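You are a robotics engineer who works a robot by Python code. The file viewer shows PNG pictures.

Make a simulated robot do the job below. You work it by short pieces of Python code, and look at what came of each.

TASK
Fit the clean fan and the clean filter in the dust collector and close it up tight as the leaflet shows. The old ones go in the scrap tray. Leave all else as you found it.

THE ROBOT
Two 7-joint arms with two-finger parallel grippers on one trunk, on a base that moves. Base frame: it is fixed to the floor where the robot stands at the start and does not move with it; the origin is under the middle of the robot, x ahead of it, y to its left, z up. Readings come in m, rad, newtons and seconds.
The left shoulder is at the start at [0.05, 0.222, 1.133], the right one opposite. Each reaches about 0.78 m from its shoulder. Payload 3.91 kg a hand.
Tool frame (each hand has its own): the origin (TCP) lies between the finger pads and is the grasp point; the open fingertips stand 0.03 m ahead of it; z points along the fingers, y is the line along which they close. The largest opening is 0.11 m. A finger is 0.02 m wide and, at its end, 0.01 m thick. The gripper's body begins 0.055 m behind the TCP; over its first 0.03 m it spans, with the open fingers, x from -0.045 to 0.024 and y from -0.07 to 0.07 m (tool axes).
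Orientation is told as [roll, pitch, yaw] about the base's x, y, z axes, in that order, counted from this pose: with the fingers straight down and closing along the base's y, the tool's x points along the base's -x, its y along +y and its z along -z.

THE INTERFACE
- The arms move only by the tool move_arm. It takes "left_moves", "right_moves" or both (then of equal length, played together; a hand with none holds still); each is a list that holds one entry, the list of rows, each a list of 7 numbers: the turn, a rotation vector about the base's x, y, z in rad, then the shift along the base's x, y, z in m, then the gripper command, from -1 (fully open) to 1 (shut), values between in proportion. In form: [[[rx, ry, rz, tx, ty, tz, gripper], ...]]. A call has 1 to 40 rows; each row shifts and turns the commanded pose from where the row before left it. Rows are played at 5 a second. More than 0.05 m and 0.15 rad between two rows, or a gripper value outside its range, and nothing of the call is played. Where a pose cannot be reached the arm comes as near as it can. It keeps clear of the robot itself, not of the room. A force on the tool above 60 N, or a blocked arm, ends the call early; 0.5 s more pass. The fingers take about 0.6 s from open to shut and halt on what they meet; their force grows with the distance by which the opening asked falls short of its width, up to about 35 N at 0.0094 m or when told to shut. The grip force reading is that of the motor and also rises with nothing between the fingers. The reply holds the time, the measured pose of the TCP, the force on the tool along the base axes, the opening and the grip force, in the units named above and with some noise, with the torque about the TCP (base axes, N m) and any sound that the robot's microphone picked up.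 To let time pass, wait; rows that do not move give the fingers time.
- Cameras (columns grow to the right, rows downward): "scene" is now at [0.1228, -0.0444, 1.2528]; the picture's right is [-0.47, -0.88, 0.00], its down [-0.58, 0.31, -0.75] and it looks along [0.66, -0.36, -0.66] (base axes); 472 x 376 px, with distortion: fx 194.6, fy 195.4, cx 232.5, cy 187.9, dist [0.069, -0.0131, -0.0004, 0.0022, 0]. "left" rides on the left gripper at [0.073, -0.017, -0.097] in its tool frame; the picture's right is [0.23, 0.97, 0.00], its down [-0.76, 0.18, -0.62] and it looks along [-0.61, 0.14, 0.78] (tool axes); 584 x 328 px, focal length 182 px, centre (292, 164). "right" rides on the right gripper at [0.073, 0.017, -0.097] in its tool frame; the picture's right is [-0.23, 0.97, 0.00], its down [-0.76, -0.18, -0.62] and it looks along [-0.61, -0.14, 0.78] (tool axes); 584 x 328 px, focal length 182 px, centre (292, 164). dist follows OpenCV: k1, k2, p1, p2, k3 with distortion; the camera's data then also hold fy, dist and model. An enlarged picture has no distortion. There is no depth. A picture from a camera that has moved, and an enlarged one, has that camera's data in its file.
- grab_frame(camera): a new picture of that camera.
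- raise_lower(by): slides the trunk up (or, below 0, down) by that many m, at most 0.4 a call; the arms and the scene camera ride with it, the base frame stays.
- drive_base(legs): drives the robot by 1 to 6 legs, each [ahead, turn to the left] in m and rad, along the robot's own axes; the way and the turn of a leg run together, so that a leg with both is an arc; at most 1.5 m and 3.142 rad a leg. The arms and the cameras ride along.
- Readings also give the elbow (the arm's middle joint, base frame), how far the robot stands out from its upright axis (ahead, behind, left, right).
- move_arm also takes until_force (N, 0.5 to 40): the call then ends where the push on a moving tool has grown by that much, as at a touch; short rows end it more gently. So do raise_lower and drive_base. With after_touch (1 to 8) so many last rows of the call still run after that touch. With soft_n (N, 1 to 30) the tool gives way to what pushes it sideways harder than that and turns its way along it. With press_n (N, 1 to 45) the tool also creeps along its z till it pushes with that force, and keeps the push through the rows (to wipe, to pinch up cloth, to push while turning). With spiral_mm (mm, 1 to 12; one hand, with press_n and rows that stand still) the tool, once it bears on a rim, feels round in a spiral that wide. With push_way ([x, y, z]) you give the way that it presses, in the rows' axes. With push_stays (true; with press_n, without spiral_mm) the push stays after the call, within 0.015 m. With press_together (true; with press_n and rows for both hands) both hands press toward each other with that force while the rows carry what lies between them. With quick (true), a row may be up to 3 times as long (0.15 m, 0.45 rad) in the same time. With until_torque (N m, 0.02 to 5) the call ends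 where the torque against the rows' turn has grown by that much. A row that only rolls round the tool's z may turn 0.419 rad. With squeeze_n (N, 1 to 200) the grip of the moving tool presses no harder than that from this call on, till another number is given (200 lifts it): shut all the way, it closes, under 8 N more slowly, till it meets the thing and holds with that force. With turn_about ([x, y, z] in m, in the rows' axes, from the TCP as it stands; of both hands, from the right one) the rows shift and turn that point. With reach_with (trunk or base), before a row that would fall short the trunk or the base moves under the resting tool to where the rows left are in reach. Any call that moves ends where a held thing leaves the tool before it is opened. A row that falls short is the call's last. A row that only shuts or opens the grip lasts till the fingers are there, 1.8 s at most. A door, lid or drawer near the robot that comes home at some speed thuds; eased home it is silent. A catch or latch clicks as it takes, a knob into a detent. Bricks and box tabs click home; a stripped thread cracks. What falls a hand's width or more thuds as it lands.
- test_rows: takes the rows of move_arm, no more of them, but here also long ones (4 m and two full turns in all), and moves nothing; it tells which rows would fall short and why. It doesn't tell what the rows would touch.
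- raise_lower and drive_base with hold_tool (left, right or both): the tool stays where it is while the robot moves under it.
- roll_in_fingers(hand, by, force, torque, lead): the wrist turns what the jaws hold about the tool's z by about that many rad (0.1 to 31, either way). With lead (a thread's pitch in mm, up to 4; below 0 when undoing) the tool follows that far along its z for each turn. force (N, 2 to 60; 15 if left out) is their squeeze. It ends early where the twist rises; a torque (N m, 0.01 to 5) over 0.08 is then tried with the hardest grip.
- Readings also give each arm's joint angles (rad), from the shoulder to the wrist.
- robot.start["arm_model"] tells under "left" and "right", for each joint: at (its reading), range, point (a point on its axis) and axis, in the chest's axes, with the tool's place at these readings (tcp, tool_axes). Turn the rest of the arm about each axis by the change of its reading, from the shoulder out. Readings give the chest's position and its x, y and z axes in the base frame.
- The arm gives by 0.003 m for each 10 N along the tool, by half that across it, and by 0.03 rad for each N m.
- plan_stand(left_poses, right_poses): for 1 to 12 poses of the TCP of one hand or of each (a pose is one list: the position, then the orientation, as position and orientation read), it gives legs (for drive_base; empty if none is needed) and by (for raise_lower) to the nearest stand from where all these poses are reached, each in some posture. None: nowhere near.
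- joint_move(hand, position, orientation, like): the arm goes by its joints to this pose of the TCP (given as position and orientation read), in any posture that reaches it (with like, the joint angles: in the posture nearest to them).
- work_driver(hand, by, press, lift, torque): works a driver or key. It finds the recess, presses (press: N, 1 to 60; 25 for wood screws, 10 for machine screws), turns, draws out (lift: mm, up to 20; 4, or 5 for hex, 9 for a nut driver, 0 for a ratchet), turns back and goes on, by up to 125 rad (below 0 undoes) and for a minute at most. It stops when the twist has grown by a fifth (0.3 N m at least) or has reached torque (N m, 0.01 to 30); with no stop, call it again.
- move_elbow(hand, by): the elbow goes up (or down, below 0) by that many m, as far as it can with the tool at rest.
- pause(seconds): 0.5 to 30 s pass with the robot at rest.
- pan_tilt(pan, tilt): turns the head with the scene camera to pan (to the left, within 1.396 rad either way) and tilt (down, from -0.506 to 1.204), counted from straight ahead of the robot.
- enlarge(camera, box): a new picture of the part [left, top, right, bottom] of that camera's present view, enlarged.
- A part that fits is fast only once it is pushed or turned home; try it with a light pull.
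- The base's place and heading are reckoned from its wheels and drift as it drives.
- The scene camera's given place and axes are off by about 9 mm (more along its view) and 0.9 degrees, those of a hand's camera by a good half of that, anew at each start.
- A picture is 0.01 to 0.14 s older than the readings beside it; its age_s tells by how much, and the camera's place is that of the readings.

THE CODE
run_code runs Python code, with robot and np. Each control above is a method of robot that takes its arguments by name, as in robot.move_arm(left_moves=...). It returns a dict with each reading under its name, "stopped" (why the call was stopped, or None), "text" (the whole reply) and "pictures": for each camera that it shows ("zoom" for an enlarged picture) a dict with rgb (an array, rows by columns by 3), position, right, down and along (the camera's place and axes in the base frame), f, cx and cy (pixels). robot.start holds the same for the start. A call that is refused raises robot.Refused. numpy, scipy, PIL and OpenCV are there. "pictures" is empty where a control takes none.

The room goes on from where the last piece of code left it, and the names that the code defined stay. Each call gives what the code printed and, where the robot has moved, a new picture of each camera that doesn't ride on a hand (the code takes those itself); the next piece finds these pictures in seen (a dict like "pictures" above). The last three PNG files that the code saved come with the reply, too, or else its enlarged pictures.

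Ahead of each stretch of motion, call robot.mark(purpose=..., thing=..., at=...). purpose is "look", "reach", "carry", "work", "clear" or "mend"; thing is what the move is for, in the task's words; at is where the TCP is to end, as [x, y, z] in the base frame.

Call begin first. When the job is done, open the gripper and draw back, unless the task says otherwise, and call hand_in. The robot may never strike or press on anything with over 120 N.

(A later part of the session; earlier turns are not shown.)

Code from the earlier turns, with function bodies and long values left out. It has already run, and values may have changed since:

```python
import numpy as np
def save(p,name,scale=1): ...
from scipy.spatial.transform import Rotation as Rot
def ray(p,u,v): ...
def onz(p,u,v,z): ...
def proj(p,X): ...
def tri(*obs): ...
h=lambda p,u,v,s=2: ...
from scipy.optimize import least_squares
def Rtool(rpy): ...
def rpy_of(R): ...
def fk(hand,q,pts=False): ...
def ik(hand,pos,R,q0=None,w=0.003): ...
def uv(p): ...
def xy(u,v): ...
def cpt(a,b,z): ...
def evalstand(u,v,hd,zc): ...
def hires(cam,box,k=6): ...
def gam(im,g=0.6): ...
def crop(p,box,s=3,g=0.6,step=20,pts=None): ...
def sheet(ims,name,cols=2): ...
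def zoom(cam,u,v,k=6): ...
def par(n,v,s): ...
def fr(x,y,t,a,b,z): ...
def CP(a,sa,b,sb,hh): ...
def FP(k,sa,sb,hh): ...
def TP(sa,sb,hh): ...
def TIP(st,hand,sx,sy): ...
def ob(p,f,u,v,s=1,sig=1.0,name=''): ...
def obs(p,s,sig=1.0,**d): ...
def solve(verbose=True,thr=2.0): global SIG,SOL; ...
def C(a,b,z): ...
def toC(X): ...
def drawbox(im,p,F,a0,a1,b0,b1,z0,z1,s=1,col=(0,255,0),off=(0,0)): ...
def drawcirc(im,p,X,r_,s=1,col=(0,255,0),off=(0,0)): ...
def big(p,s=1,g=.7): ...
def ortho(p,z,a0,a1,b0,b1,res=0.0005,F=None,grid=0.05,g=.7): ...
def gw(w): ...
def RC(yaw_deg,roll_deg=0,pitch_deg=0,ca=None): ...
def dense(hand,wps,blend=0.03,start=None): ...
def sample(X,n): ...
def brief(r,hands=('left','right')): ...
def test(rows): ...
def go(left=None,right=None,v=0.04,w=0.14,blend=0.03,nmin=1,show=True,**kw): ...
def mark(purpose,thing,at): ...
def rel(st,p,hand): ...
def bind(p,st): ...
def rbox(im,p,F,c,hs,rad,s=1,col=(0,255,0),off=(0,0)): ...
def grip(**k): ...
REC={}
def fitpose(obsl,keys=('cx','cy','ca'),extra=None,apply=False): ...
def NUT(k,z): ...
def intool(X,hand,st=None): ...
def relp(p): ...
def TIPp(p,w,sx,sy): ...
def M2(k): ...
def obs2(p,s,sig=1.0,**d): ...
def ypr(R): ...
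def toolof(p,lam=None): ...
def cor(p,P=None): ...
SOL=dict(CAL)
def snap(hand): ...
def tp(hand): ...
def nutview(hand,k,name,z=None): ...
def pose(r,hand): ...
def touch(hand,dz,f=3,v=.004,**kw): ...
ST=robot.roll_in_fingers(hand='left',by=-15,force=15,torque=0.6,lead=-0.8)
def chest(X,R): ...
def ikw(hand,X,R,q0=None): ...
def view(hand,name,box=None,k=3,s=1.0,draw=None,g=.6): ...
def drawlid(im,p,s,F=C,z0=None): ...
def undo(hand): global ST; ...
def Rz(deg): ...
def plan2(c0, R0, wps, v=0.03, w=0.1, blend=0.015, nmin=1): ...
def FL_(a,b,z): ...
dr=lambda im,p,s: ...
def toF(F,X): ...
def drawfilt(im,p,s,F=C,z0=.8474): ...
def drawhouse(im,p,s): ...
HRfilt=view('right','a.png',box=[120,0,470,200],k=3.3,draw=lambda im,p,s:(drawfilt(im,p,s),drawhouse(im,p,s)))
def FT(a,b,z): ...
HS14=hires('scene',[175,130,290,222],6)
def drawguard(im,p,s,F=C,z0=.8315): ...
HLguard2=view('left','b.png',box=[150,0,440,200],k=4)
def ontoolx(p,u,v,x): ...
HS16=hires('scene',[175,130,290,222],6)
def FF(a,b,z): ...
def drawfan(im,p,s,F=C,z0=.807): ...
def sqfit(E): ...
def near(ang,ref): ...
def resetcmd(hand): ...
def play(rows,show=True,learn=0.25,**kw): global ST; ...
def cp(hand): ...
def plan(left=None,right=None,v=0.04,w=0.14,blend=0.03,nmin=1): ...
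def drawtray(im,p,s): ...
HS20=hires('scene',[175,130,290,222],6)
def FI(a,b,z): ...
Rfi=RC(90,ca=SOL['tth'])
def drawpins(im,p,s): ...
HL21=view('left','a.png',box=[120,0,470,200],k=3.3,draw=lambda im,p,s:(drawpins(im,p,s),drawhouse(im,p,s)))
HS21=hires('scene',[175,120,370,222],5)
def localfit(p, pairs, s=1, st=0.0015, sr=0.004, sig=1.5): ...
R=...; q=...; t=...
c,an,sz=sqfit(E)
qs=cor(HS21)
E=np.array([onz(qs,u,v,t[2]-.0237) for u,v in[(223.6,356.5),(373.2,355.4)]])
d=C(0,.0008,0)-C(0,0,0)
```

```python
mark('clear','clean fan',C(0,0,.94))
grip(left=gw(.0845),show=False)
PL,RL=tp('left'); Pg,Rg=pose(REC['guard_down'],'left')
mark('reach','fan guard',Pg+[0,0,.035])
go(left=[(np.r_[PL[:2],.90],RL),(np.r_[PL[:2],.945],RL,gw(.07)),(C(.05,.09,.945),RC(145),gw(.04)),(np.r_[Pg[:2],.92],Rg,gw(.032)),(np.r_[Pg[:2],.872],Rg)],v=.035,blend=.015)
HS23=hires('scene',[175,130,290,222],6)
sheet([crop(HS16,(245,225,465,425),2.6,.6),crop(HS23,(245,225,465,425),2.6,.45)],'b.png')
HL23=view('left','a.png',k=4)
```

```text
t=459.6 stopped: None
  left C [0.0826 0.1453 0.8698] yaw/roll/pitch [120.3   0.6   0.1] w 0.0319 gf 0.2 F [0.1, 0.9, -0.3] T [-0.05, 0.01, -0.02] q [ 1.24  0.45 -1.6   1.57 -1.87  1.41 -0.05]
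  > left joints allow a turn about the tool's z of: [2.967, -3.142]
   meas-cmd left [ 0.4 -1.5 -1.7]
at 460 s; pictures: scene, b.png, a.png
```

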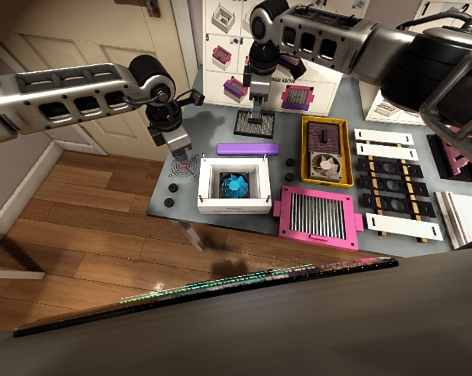

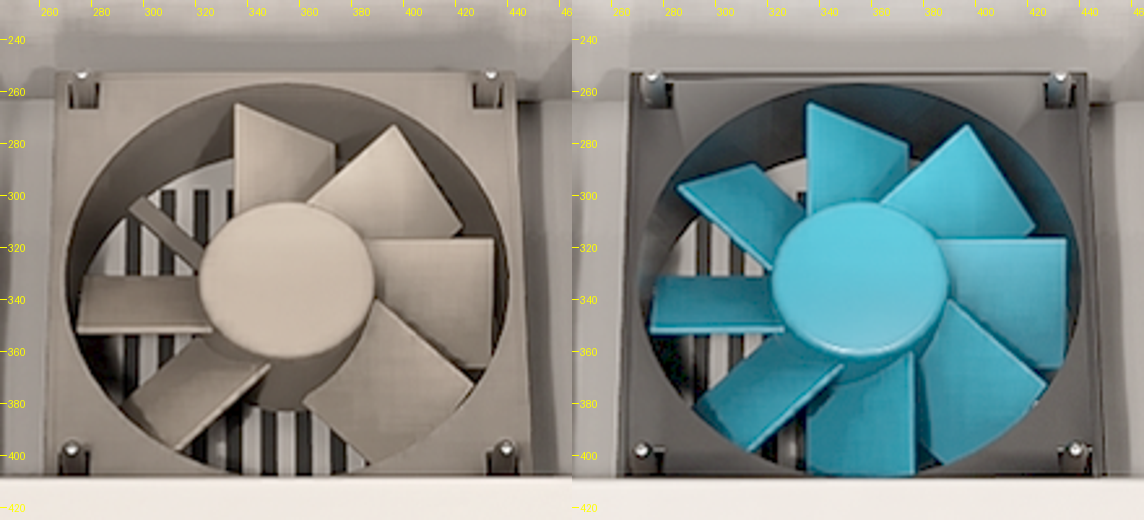

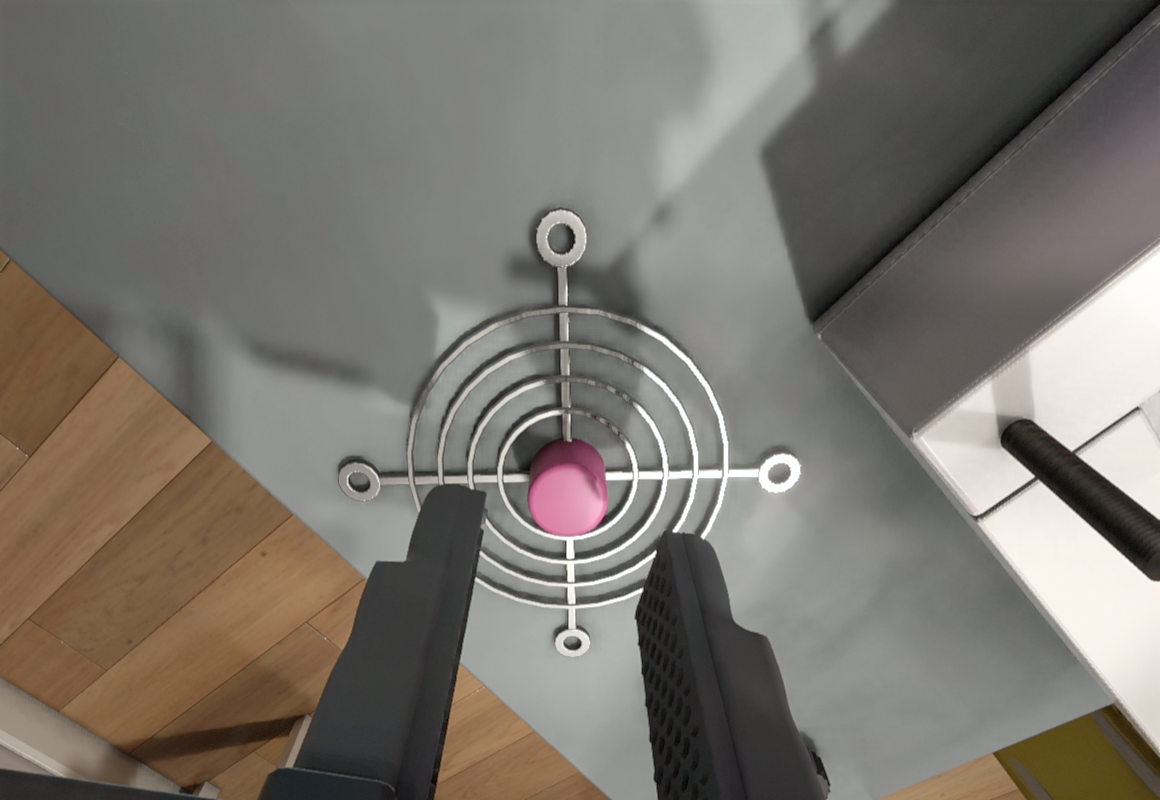

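```python
E=np.array([onz(cor(HL23),u,v,.8036) for u,v in[(561,238),(359,481),(780,472),(572,642)]]); cG,aG,sG=sqfit(E); aG=near(aG,SOL['ca']); print(toC(cG),np.degrees(aG-SOL['ca']),sG)
tgt=np.r_[cG[:2],.8385]
mark('reach','fan guard',tgt)
go(left=[(tgt,RC(120,ca=aG),gw(.028))],v=.014)
grip(left=1,squeeze_n=15)
PL,RL=cp('left')
mark('carry','fan guard',C(0,0,.888))
go(left=[(np.r_[PL[:2],.955],RL),(C(0,0,.95),RC(120)),(C(0,0,.889),RC(120))],v=.04,blend=.02)
HL24=view('left','a.png',k=4,g=.5)
```

```text
[0.0811 0.1457 0.8036] -0.2458606772689132 0.03458807879940641
t=461.1 stopped: None
  left C [0.0814 0.1457 0.8391] yaw/roll/pitch [119.7   0.1  -0.2] w 0.0283 gf 0.0 F [0.1, -0.2, -0.3] T [0.01, -0.04, -0.01] q [ 1.19  0.44 -1.63  1.52 -1.92  1.34 -0.07]
  > left joints allow a turn about the tool's z of: [2.967, -3.665]
   meas-cmd left [-0.2 -0.3  0.6]
t=462.0 stopped: None
  left C [0.0813 0.1455 0.839 ] yaw/roll/pitch [119.7   0.1  -0.2] w 0.0165 gf 12.4 F [0.6, -0.4, 0.2] T [0.0, -0.02, -0.01] q [ 1.19  0.44 -1.63  1.52 -1.92  1.34 -0.07]
  > left_mean force: [-0.11, -0.11, -0.13]
  > right_mean force: [0.0, -0.17, 0.22]
  > left joints allow a turn about the tool's z of: [2.967, -3.665]
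   meas-cmd left [-0.3 -0.4  0.5]
t=464.6 stopped: None
  left C [-0.0012  0.0018  0.8884] yaw/roll/pitch [119.7   0.1  -0.2] w 0.0165 gf 12.9 F [-0.6, -0.2, -0.2] T [-0.02, 0.02, -0.02] q [ 1.24  0.13 -1.65  1.71 -1.92  1.5   0.4 ]
  > left joints allow a turn about the tool's z of: [3.491, -2.967]
   meas-cmd left [-0.5  1.1 -0.8]
at 465 s; pictures: scene, a.png
```

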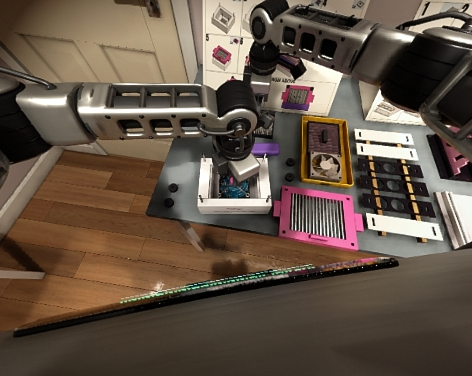

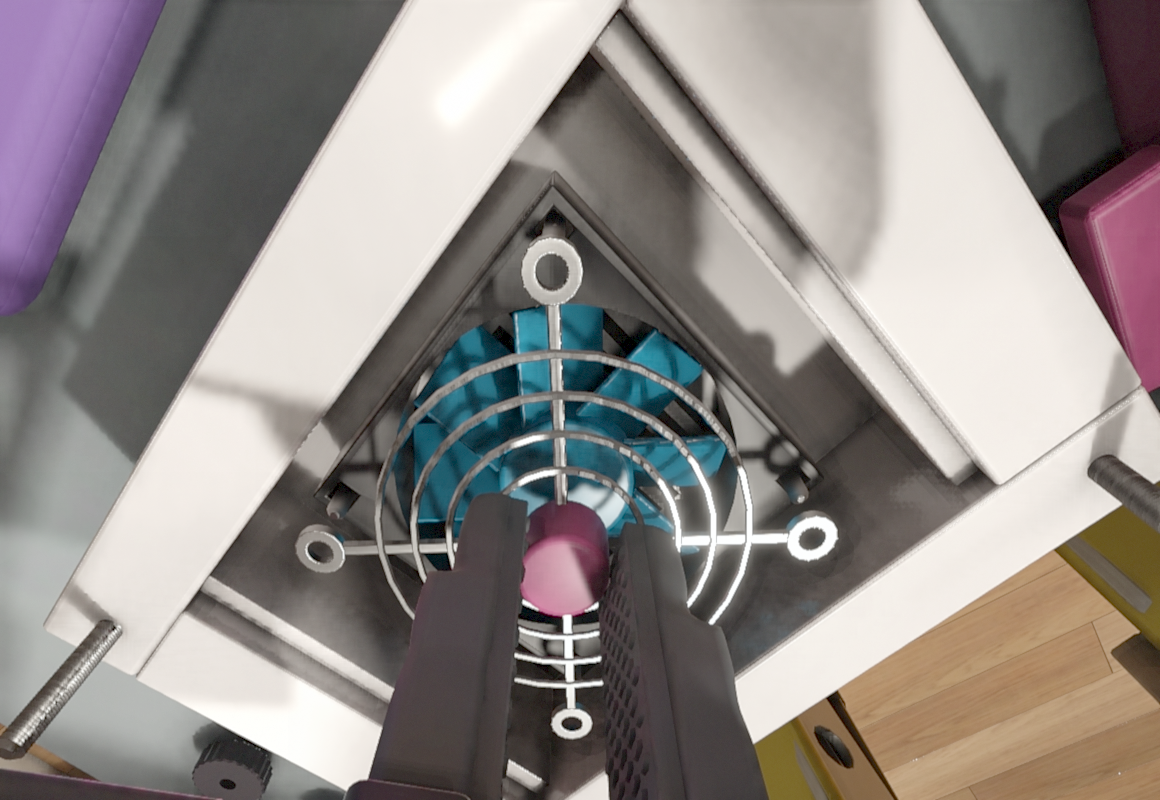

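```python
def houseobs(p,d):
    pairs=[]
    for k,uv_ in d.items():
        sa=1 if k[1]=='B' else -1; sb=1 if k[2]=='L' else -1
        X={'t':NUT(k[1:],.8955),'b':NUT(k[1:],.8594),'p':C(sa*.0352,sb*.0352,.8395),'c':C(sa*.0678,sb*.0875,.8594),'v':C(sa*.048,sb*.0625,.8594)}[k[0]]; pairs.append((X,uv_))
    return localfit(p,pairs)
def eyes(q,px,size=.0352):
    z=least_squares(lambda z:[sqfit(np.array([onz(q,u,v,z[0]) for u,v in px]))[2]-size],[.85],x_scale=.001).x[0]
    E=np.array([onz(q,u,v,z) for u,v in px]); c,an,sz=sqfit(E); return c,near(an,SOL['ca']),E
for p,d,px in((HLguard2,dict(tBL=(13,745),bBL=(112,627),bFR=(1099,470),pBL=(340,512),pFR=(800,499),cBL=(46,622),vFR=(997,486),vBR=(636,15)),[(556,261),(316,546),(818,536),(571,722)]),
              (HL24,dict(tBL=(9,749),bBL=(109,631),bFR=(1104,468),pBL=(337,514),pFR=(801,498),cBL=(43,627),vFR=(1001,485),vBR=(621,10)),[(552,270),(321,548),(813,537),(572,723)])):
    q,(t,R)=houseobs(p,d); c,an,E=eyes(q,px); print(toC(t),ypr(R),'guard',toC(c),np.degrees(an-SOL['ca']),[toC(e)[:2].round(4) for e in E])
    print('pins',[toC(onz(q,*d[k],.8395)) for k in('pBL','pFR')])
print('cmd',toC(cp('left')[0]),'blend',toC(tp('left')[0]))
```

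```text
local corr mm [0.38 0.88 0.14] deg [-0.27 -0.14 -0.04] res px [ 0.1  3.1  4.3 -4.  -2.2 -1.2 -0.1 -1.3  2.7 -0.9 -1.4  1.7 -1.5  5.6 -0.9 -2.7]
[0.0007 0.0013 0.8902] [120.3851  -0.4385   0.065 ] guard [0.0006 0.0008 0.8548] -0.28128383365930326 [array([ 0.0357, -0.0343]), array([0.036 , 0.0359]), array([-0.0351, -0.0342]), array([-0.0344,  0.036 ])]
pins [array([0.035 , 0.0355, 0.8395]), array([-0.0349, -0.0347,  0.8395])]
local corr mm [ 1.19 -0.54  0.07] deg [-0.17 -0.22 -0.09] res px [-1.1  3.9  4.9 -3.9 -1.8 -1.8 -0.7 -0.4  1.7 -0.1  0.1  1.1 -3.   5.2  0.4 -3.4]
[-0.0005  0.0008  0.8889] [119.6723  -0.0501  -0.4094] guard [-0.0012  0.0019  0.8516] -0.4704009200045201 [array([ 0.0338, -0.0334]), array([0.0344, 0.0365]), array([-0.0367, -0.0331]), array([-0.0363,  0.0375])]
pins [array([0.035 , 0.0352, 0.8395]), array([-0.0349, -0.0349,  0.8395])]
cmd [-0.001   0.0001  0.8896] blend [-0.0017  0.0011  0.8888]
at 465 s; pictures: none, as the robot has not moved
```

```python
def dC(a,b,z=0): return C(a,b,z)-C(0,0,0)
mark('work','fan guard',C(0,0,.8705))
d=dC(.0009,-.0015)
play({'left':np.array([[0,0,.006,d[0],d[1],-.003,1]]+[[0,0,0,0,0,-.003,1]]*6)},until_force=4)
print(toC(tp('left')[0]))
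HL25=view('left','a.png',k=4,g=.5)
```

```text
t=466.8 stopped: stopped in row 7 (left hand): the force on the tool changed by as much as was asked; the commanded pose now lies on the row's line, as far along as the tool got
  left C [ 0.0014 -0.001   0.8713] yaw/roll/pitch [120.1   0.1  -0.1] w 0.0165 gf 12.9 F [-0.5, 0.2, 0.2] T [0.01, 0.01, 0.0] q [ 1.21  0.12 -1.67  1.67 -1.95  1.47  0.39]
  > left joints allow a turn about the tool's z of: [3.491, -3.142]
  > stopped in row 7 (left hand): the force on the tool changed by as much as was asked; the commanded pose now lies on the row's line, as far along as the tool got
   meas-cmd left [ 1.1 -0.4 -0. ]
[ 0.0009 -0.0013  0.8713]
at 467 s; pictures: scene, a.png
```

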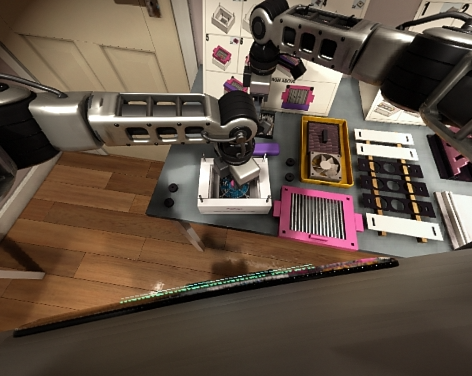

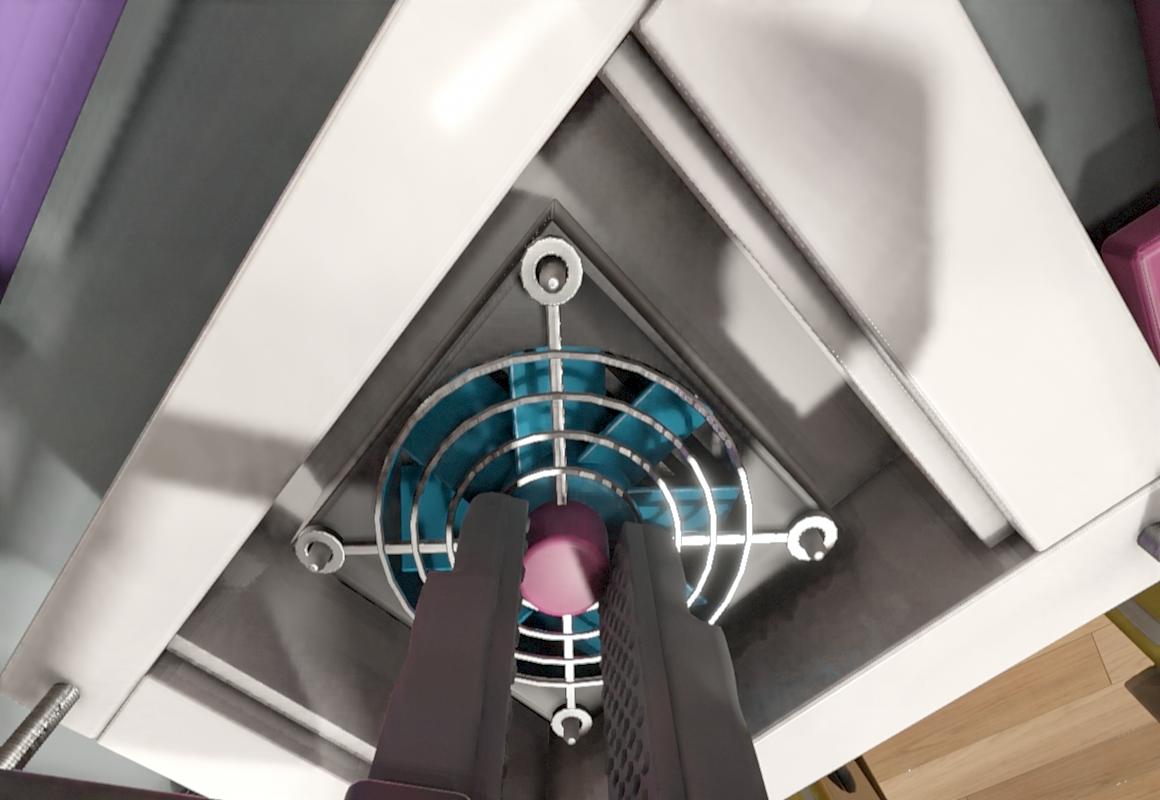

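```python
mark('clear','fan guard',C(-.02,.2,.96))
grip(left=gw(.03),show=False)
PL,RL=cp('left')
mark('reach','clean filter',FI(0,0,.8475))
go(left=[(np.r_[PL[:2],.955],RL),(C(-.02,.19,.96),RC(190),gw(.056))],right=[(FI(0,0,.8475),Rfi,gw(.026))],v=.04,blend=.02)
grip(right=1,squeeze_n=20)
HRf2=view('right','a.png',box=[120,0,470,200],k=3.3,draw=lambda im,p,s:drawfilt(im,p,s,FI,.8016)); REC['newfilt_tab']=ST
HS26=hires('scene',[175,130,290,222],6)
sheet([crop(HS14,(245,225,465,425),2.6,.6),crop(HS26,(245,225,465,425),2.6,.5)],'b.png')
big(HRfilt,1,.6).save('c.png')
```

```text
t=470.6 stopped: None
  left C [-0.0188  0.1907  0.96  ] yaw/roll/pitch [-170.1    0.1    0.2] w 0.0557 gf 0.0 F [-0.2, 0.8, 0.5] T [0.01, -0.02, -0.03] q [ 1.24  0.78 -1.41  2.14 -1.8   1.63  1.34]
  right C [ 0.2368 -0.0659  0.8476] yaw/roll/pitch [81.4 -0.1  0.3] w 0.0258 gf 0.0 F [-0.4, 1.3, 0.7] T [-0.02, 0.02, -0.01] q [ 1.17  0.3  -1.38  0.9   1.23 -1.4  -0.67]
  > left joints allow a turn about the tool's z of: [4.363, -1.745]
  > right joints allow a turn about the tool's z of: [3.84, -2.269]
   meas-cmd left [0.5 0.2 0. ]
   meas-cmd right [0.9 0.9 0.5]
t=471.6 stopped: None
  right C [ 0.2368 -0.0658  0.8477] yaw/roll/pitch [81.4 -0.1  0.3] w 0.0109 gf 18.2 F [0.2, 0.4, -0.5] T [0.0, -0.02, 0.04] q [ 1.17  0.3  -1.38  0.9   1.23 -1.4  -0.67]
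  > left_mean force: [0.12, 0.13, 0.09]
  > right_mean force: [-0.25, 0.25, 0.22]
  > right joints allow a turn about the tool's z of: [3.84, -2.269]
   meas-cmd right [0.9 1.  0.6]
at 472 s; pictures: scene, a.png, b.png, c.png
```

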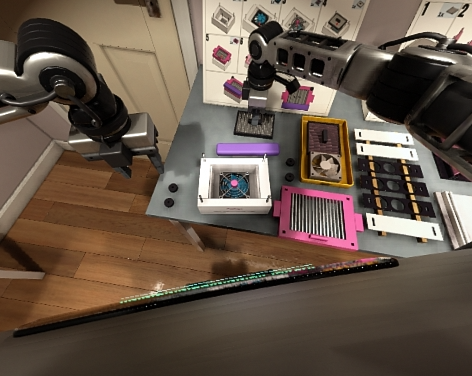

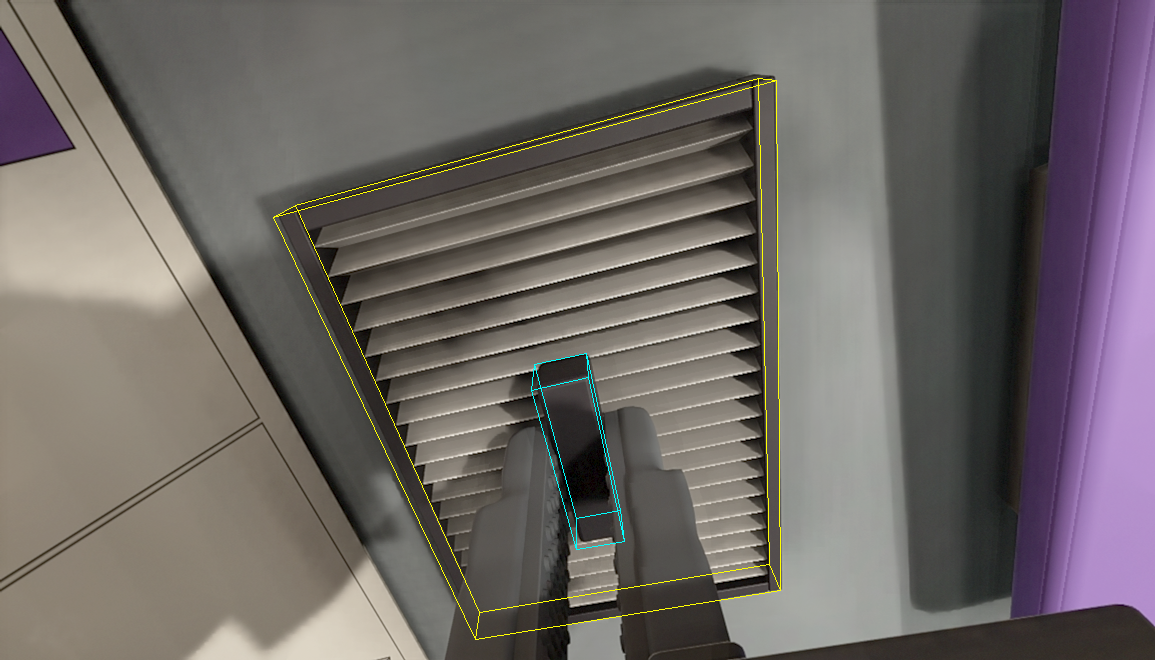

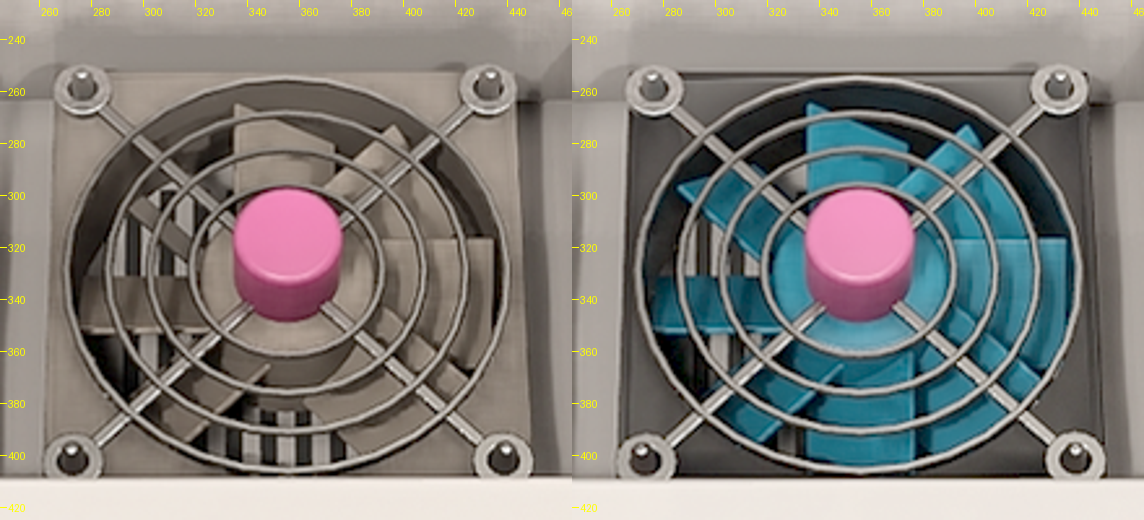

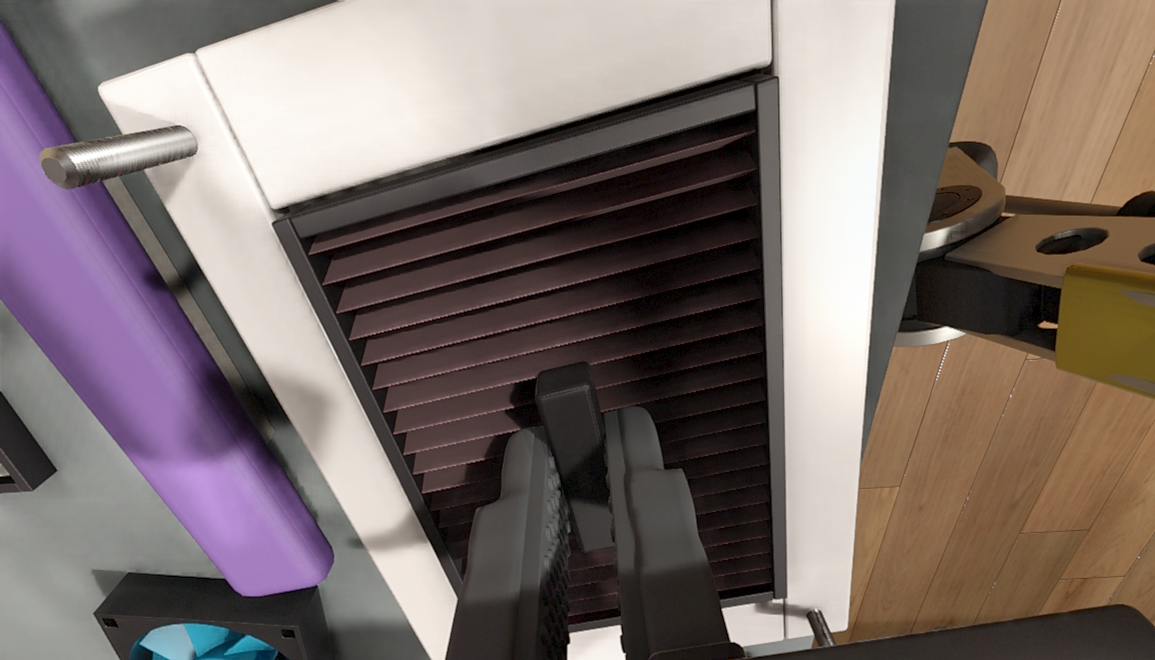

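```python
PR,RR=cp('right')
mark('carry','clean filter',C(0,0,.912))
go(right=[(np.r_[PR[:2],.958],RR),(C(0,0,.955),RC(90)),(C(0,0,.912),RC(90))],v=.04,blend=.022)
HR27=view('right','a.png',box=[120,0,470,200],k=3.3)
HS27=hires('scene',[175,130,290,222],6); im=big(HS27,1.7,.6); drawhouse(im,HS27,1.7); drawbox(im,HS27,C,-.048,.048,-.0625,.0625,.8594,.8594,1.7,(255,0,0)); im.save('b.png')
```

```text
t=474.5 stopped: None
  right C [-0.001   0.0013  0.9136] yaw/roll/pitch [90.  -0.1 -0. ] w 0.0108 gf 18.4 F [0.0, -0.2, -0.8] T [0.03, 0.02, 0.04] q [ 1.11  0.44 -1.45  1.98  1.16 -1.66  0.08]
  > right joints allow a turn about the tool's z of: [3.142, -3.142]
   meas-cmd right [-1.   0.6  0.7]
at 474 s; pictures: scene, a.png, b.png
```

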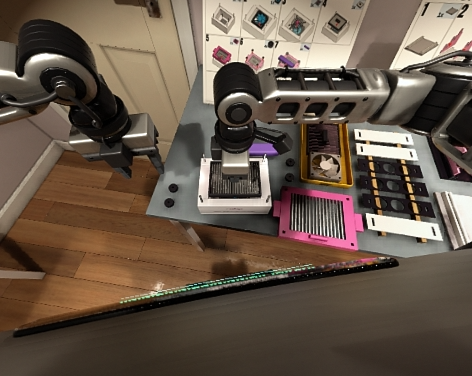

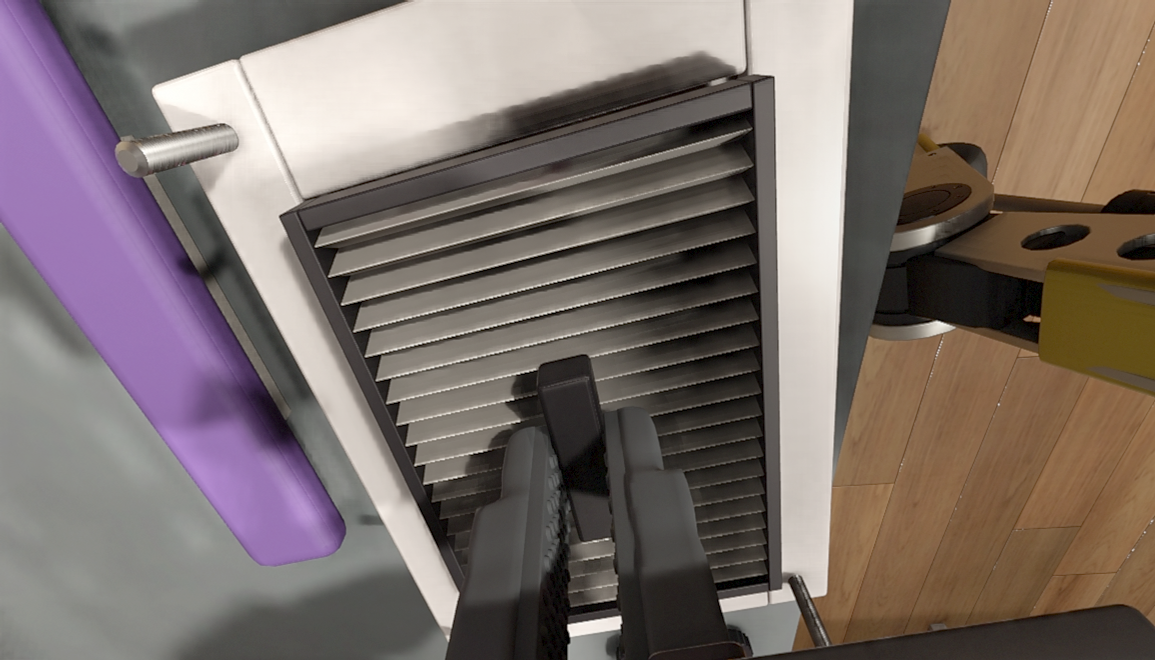

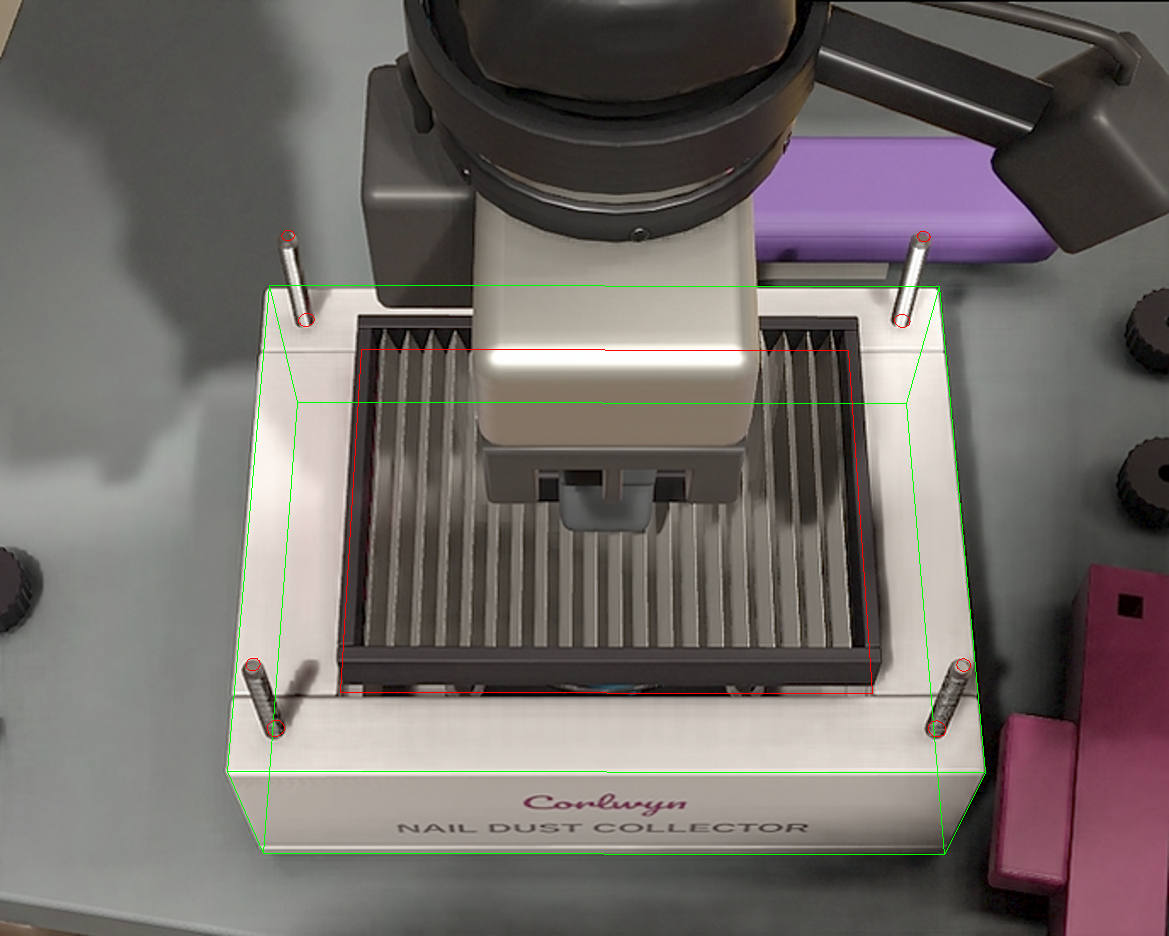

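```python
def rectfit(q,px,loc,z0):
    # loc: local (a,b) of the corners; fit x,y,z,yaw
    f=lambda x:(proj(q,np.array([fr(x[0],x[1],x[3],a,b,x[2]) for a,b in loc]))-np.array(px)).ravel()
    so=least_squares(f,[SOL['cx'],SOL['cy'],z0,SOL['ca']],x_scale=.001); print('  centre',toC(so.x[:3]),'yaw',np.degrees(so.x[3]-SOL['ca']).round(2),'res',so.fun.round(1)); return so.x
loc=[(.0472,-.0617),(-.0472,-.0617),(-.0472,.0617)]
for p,d,px in((HRfilt,dict(tBR=(54,167),bBR=(183,140),cBR=(96,87),bFL=(815,615),cFL=(849,629)),[(272,222),(779,77),(787,597)]),(HR27,dict(tBR=(127,158),bBR=(226,138),cBR=(150,89),bFL=(796,581),cFL=(829,598)),[(279,215),(775,77),(781,589)])):
    q,(t,R)=houseobs(p,d); print(toC(t),ypr(R)); rectfit(q,px,loc,.87)
qs=cor(HS27)
for z in(.877,.8795): print(z,[toC(onz(qs,u/1.7,v/1.7,z)) for u,v in[(359,316),(859,318),(337,659),(882,660)]])
print('cavity',[toC(onz(cor(HS20),u/1.7,v/1.7,.8594)) for u,v in[(359,353),(847,353),(341,696),(871,696)]])
print('cmd',toC(cp('right')[0]),'blend',toC(tp('right')[0]))
```

```text
local corr mm [-0.59  0.73 -0.69] deg [-0.15  0.04 -0.17] res px [-0.1  1.1  2.4 -1.1 -1.6 -0.3 -0.4 -1.4 -0.3  1.4]
[-0.0003  0.0013  0.895 ] [89.7154 -0.0466 -0.0385]
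  centre [-0.0002  0.0003  0.8641] yaw -0.06 res [-0.9  0.6  1.   0.3 -0.5 -1.5]
local corr mm [ 0.3  -0.25 -0.98] deg [-0.18  0.01 -0.1 ] res px [-0.   1.2  1.5 -2.1 -1.2  0.4  0.1  0.2 -0.7 -0.3]
[-0.001   0.0003  0.9117] [89.9145 -0.2163  0.0034]
  centre [-0.0007 -0.001   0.8772] yaw -0.28 res [-0.6  0.1  0.5  0.4  0.  -1. ]
0.877 [array([0.0463, 0.0612, 0.877 ]), array([ 0.0459, -0.063 ,  0.877 ]), array([-0.0473,  0.0615,  0.877 ]), array([-0.0474, -0.0625,  0.877 ])]
0.8795 [array([0.0446, 0.0609, 0.8795]), array([ 0.0442, -0.0626,  0.8795]), array([-0.0484,  0.0612,  0.8795]), array([-0.0486, -0.0621,  0.8795])]
cavity [array([0.0471, 0.063 , 0.8594]), array([ 0.0473, -0.0622,  0.8594]), array([-0.0487,  0.0624,  0.8594]), array([-0.0486, -0.0623,  0.8594])]
cmd [-0.0002  0.0001  0.912 ] blend [-0.0013  0.0005  0.9127]
at 474 s; pictures: none, as the robot has not moved
```

```python
mark('work','clean filter',C(0,0,.899))
d=dC(-.0002,.0012)
play({'right':np.array([[0,0,.003,d[0],d[1],-.002,1]]+[[0,0,0,0,0,-.003,1]]*5)},until_force=5)
print(toC(tp('right')[0]))
HR28=view('right','a.png',box=[120,0,470,200],k=3.3)
HS28=hires('scene',[175,130,290,222],6); big(HS28,1.7,.6).save('b.png')
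```

```text
t=476.0 stopped: stopped in row 5 (right hand): the force on the tool changed by as much as was asked; the commanded pose now lies on the row's line, as far along as the tool got
  right C [-0.0004  0.0016  0.9051] yaw/roll/pitch [90.  -0.1 -0. ] w 0.0113 gf 18.9 F [-1.0, 0.1, 1.1] T [0.03, -0.03, -0.03] q [ 1.1   0.44 -1.46  1.97  1.14 -1.65  0.08]
  > right joints allow a turn about the tool's z of: [3.142, -3.142]
  > stopped in row 5 (right hand): the force on the tool changed by as much as was asked; the commanded pose now lies on the row's line, as far along as the tool got
   meas-cmd right [-0.4 -0.4 -0. ]
[-0.0005  0.0016  0.9055]
at 476 s; pictures: scene, a.png, b.png
```

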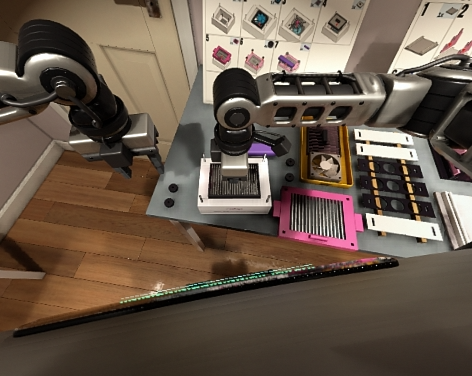

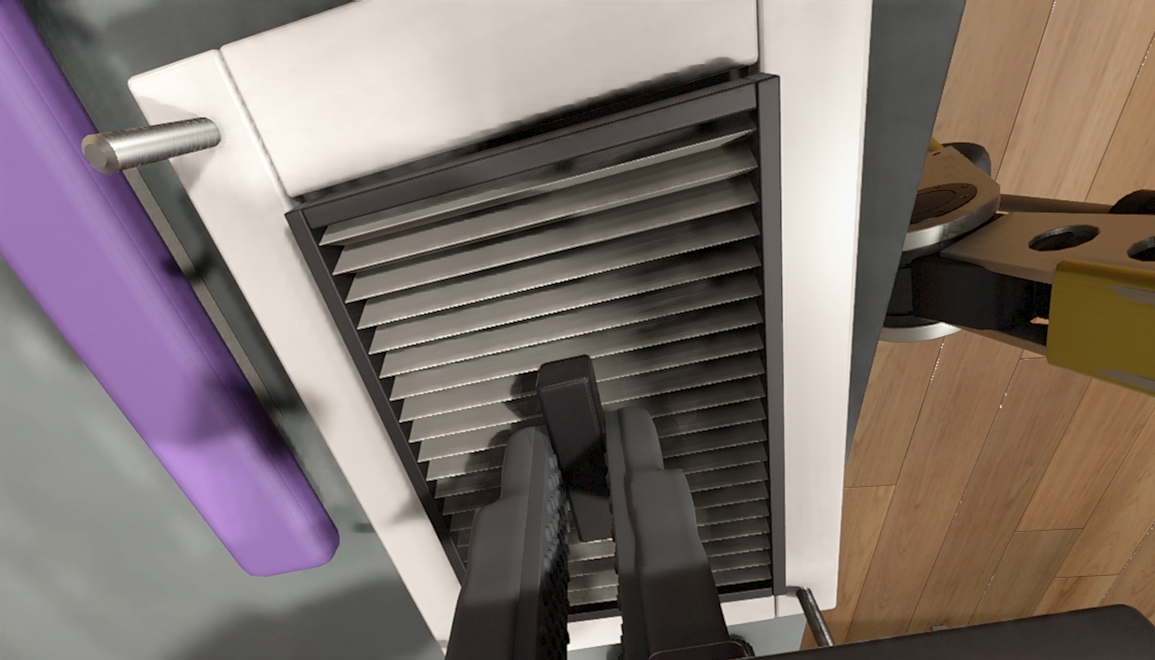

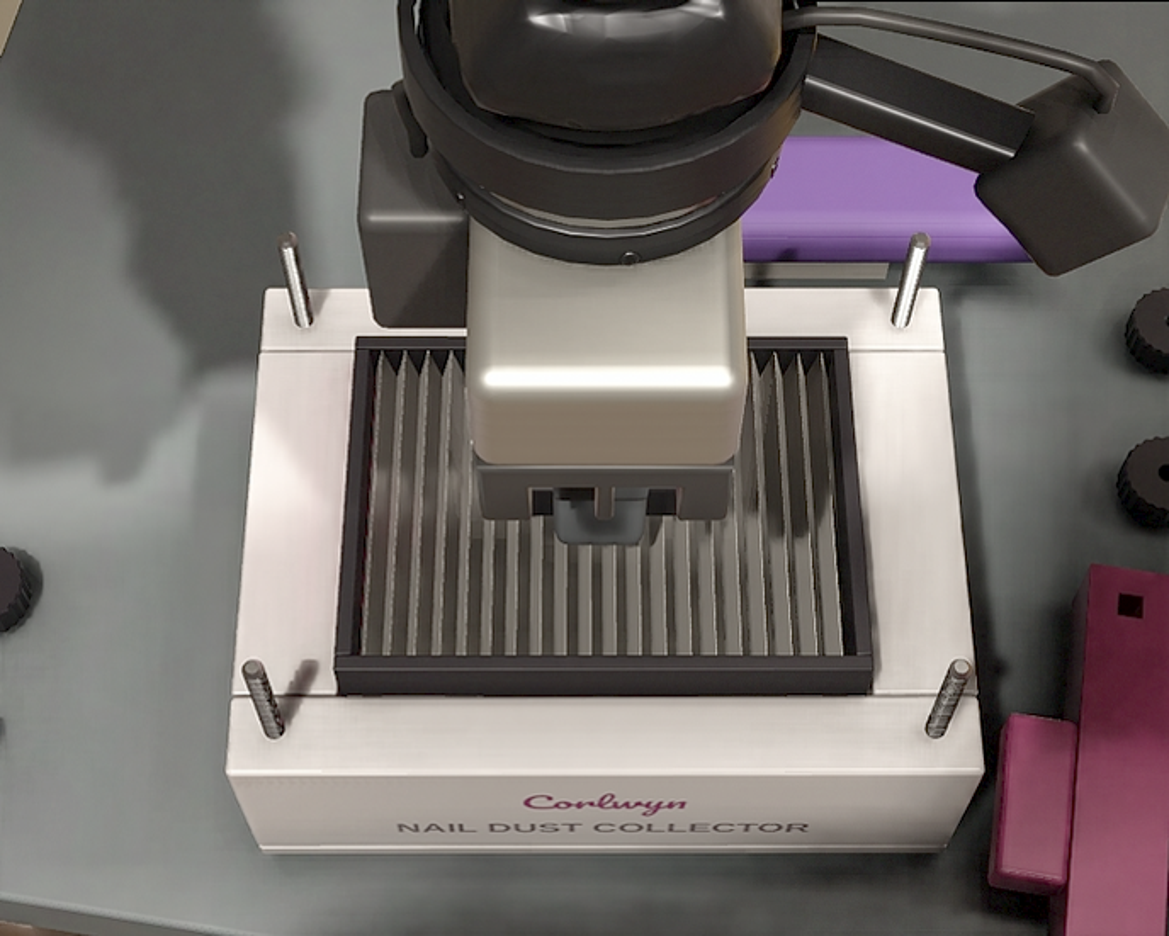

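```python
q,(t,R)=houseobs(HR28,dict(tBR=(94,153),bBR=(206,132),cBR=(127,79),bFL=(803,593),cFL=(837,609)))
qs,_=localfit(HS28,[(NUT(k,.8955),uv_) for k,uv_ in dict(BL=(287,238),BR=(920,239),FL=(252,666),FR=(961,666)).items()]+[(C(sa*.0678,sb*.0875,.8594),uv_) for (sa,sb),uv_ in {(1,1):(265,289),(1,-1):(939,289),(-1,1):(225,773),(-1,-1):(985,773)}.items()],1.7)
def rigid(obsl,x0):
    def T(x,l): return C(*x[:3])+Rot.from_euler('z',SOL['ca']).apply(Rot.from_rotvec(x[3:]).apply(l))
    so=least_squares(lambda x:np.concatenate([proj(q_,T(x,l))[0]-np.array(uv_)/s for q_,s,l,uv_ in obsl]),x0,x_scale=.001); print('pos',so.x[:3],'rot deg',np.degrees(so.x[3:]).round(2),'res',so.fun.round(1)); return lambda l:toC(T(so.x,l))
A_,B_=.0472,.0617
T=rigid([(q,1,(A_,-B_,0),(285,215)),(q,1,(-A_,-B_,0),(779,76)),(q,1,(-A_,B_,0),(786,594)),(qs,1.7,(A_,B_,0),(356,337)),(qs,1.7,(A_,-B_,0),(848,338)),(qs,1.7,(-A_,B_,0),(334,671)),(qs,1.7,(-A_,-B_,0),(873,671))],[0,0,.87,0,0,0])
for sa in(1,-1):
    for sb in(1,-1): print(sa,sb,T((sa*A_,sb*B_,-.012)))
print('cavity',[toC(onz(qs,u/1.7,v/1.7,.8594)) for u,v in[(359,353),(847,353),(341,696),(871,696)]])
sheet([crop(HS28,(180,370,260,430),7,.5),crop(HS28,(470,370,550,430),7,.5),crop(HS20,(180,370,260,430),7,.5),crop(HS20,(470,370,550,430),7,.5)],'a.png')
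```

```text
local corr mm [-0.19  0.18 -0.9 ] deg [-0.14 -0.06 -0.06] res px [ 0.5  0.4  2.4 -2.1 -2.7  1.4  0.2 -0.4 -0.7  0.4]
local corr mm [-0.23 -0.13  0.14] deg [-0.02 -0.07 -0.06] res px [-0.5 -0.1  0.9 -0.4 -0.4  0.3  0.4  0.3  1.3 -0.7 -1.3 -0.4  0.5  0.4 -0.7  0.4]
pos [-0.0008  0.0005  0.8705] rot deg [0.35 2.77 0.1 ] res [-1.  -0.6  0.2  0.1  0.2  0.   0.1  0.2 -1.9  0.4  0.1 -0.  -0.5  0.4]
1 1 [0.0457 0.0623 0.8566]
1 -1 [ 0.0459 -0.0611  0.8558]
-1 1 [-0.0486  0.0622  0.8612]
-1 -1 [-0.0484 -0.0612  0.8604]
cavity [array([0.0476, 0.0625, 0.8594]), array([ 0.0477, -0.0628,  0.8594]), array([-0.0483,  0.062 ,  0.8594]), array([-0.0483, -0.0627,  0.8594])]
at 476 s; pictures: a.png
```

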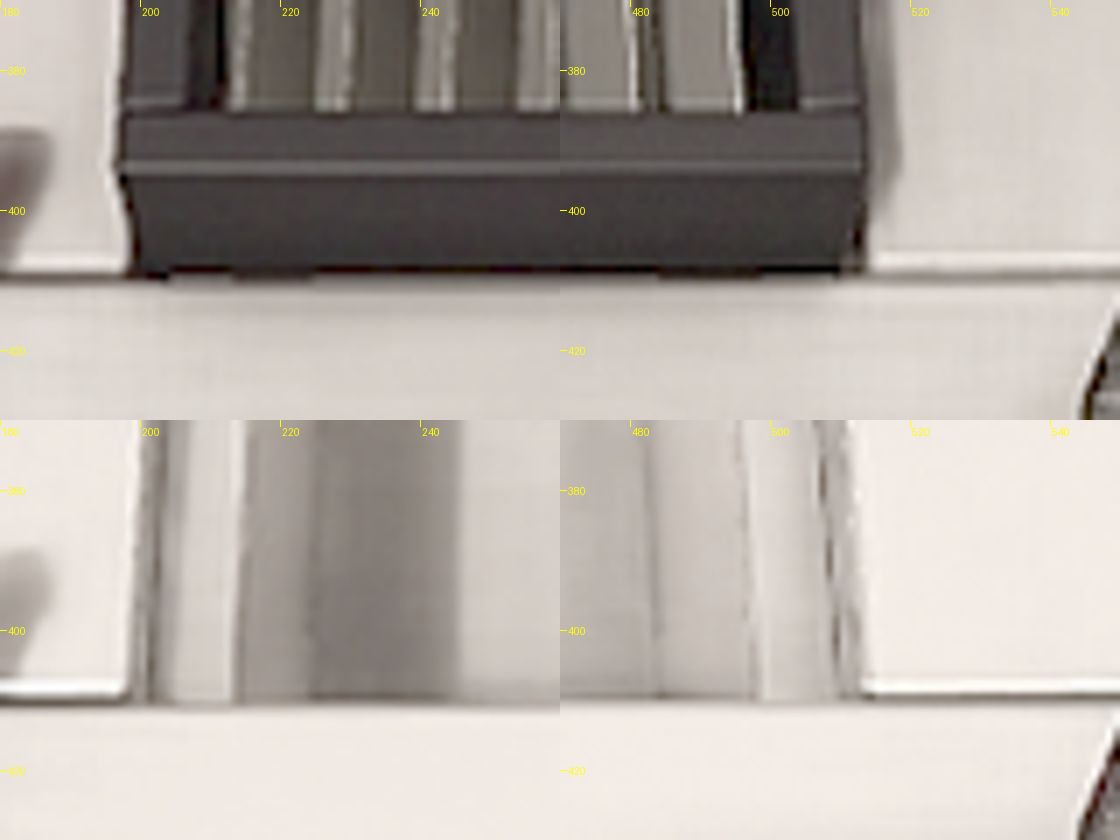

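```python
mark('mend','clean filter',C(0,0,.899))
d=dC(.0013,-.0007)
play({'right':np.array([[0,0,0,d[0],d[1],0,1]]+[[0,0,0,0,0,-.002,1]]*5)},until_force=6)
print(toC(tp('right')[0]))
HR29=view('right','a.png',box=[120,0,470,200],k=3.3)
HS29=hires('scene',[175,130,290,222],6); big(HS29,1.7,.6).save('b.png')
```

```text
t=477.9 stopped: stopped in row 6 (right hand): the force on the tool changed by as much as was asked; the commanded pose now lies on the row's line, as far along as the tool got
  right C [0.     0.0007 0.8998] yaw/roll/pitch [90.  -0.1 -0.1] w 0.0112 gf 18.2 F [0.5, 0.5, 0.6] T [0.0, -0.02, 0.02] q [ 1.09  0.44 -1.46  1.96  1.13 -1.64  0.07]
  > right joints allow a turn about the tool's z of: [3.142, -3.142]
  > stopped in row 6 (right hand): the force on the tool changed by as much as was asked; the commanded pose now lies on the row's line, as far along as the tool got
   meas-cmd right [-1.3 -0.5  0. ]
[0.0002 0.0003 0.8989]
at 478 s; pictures: scene, a.png, b.png
```

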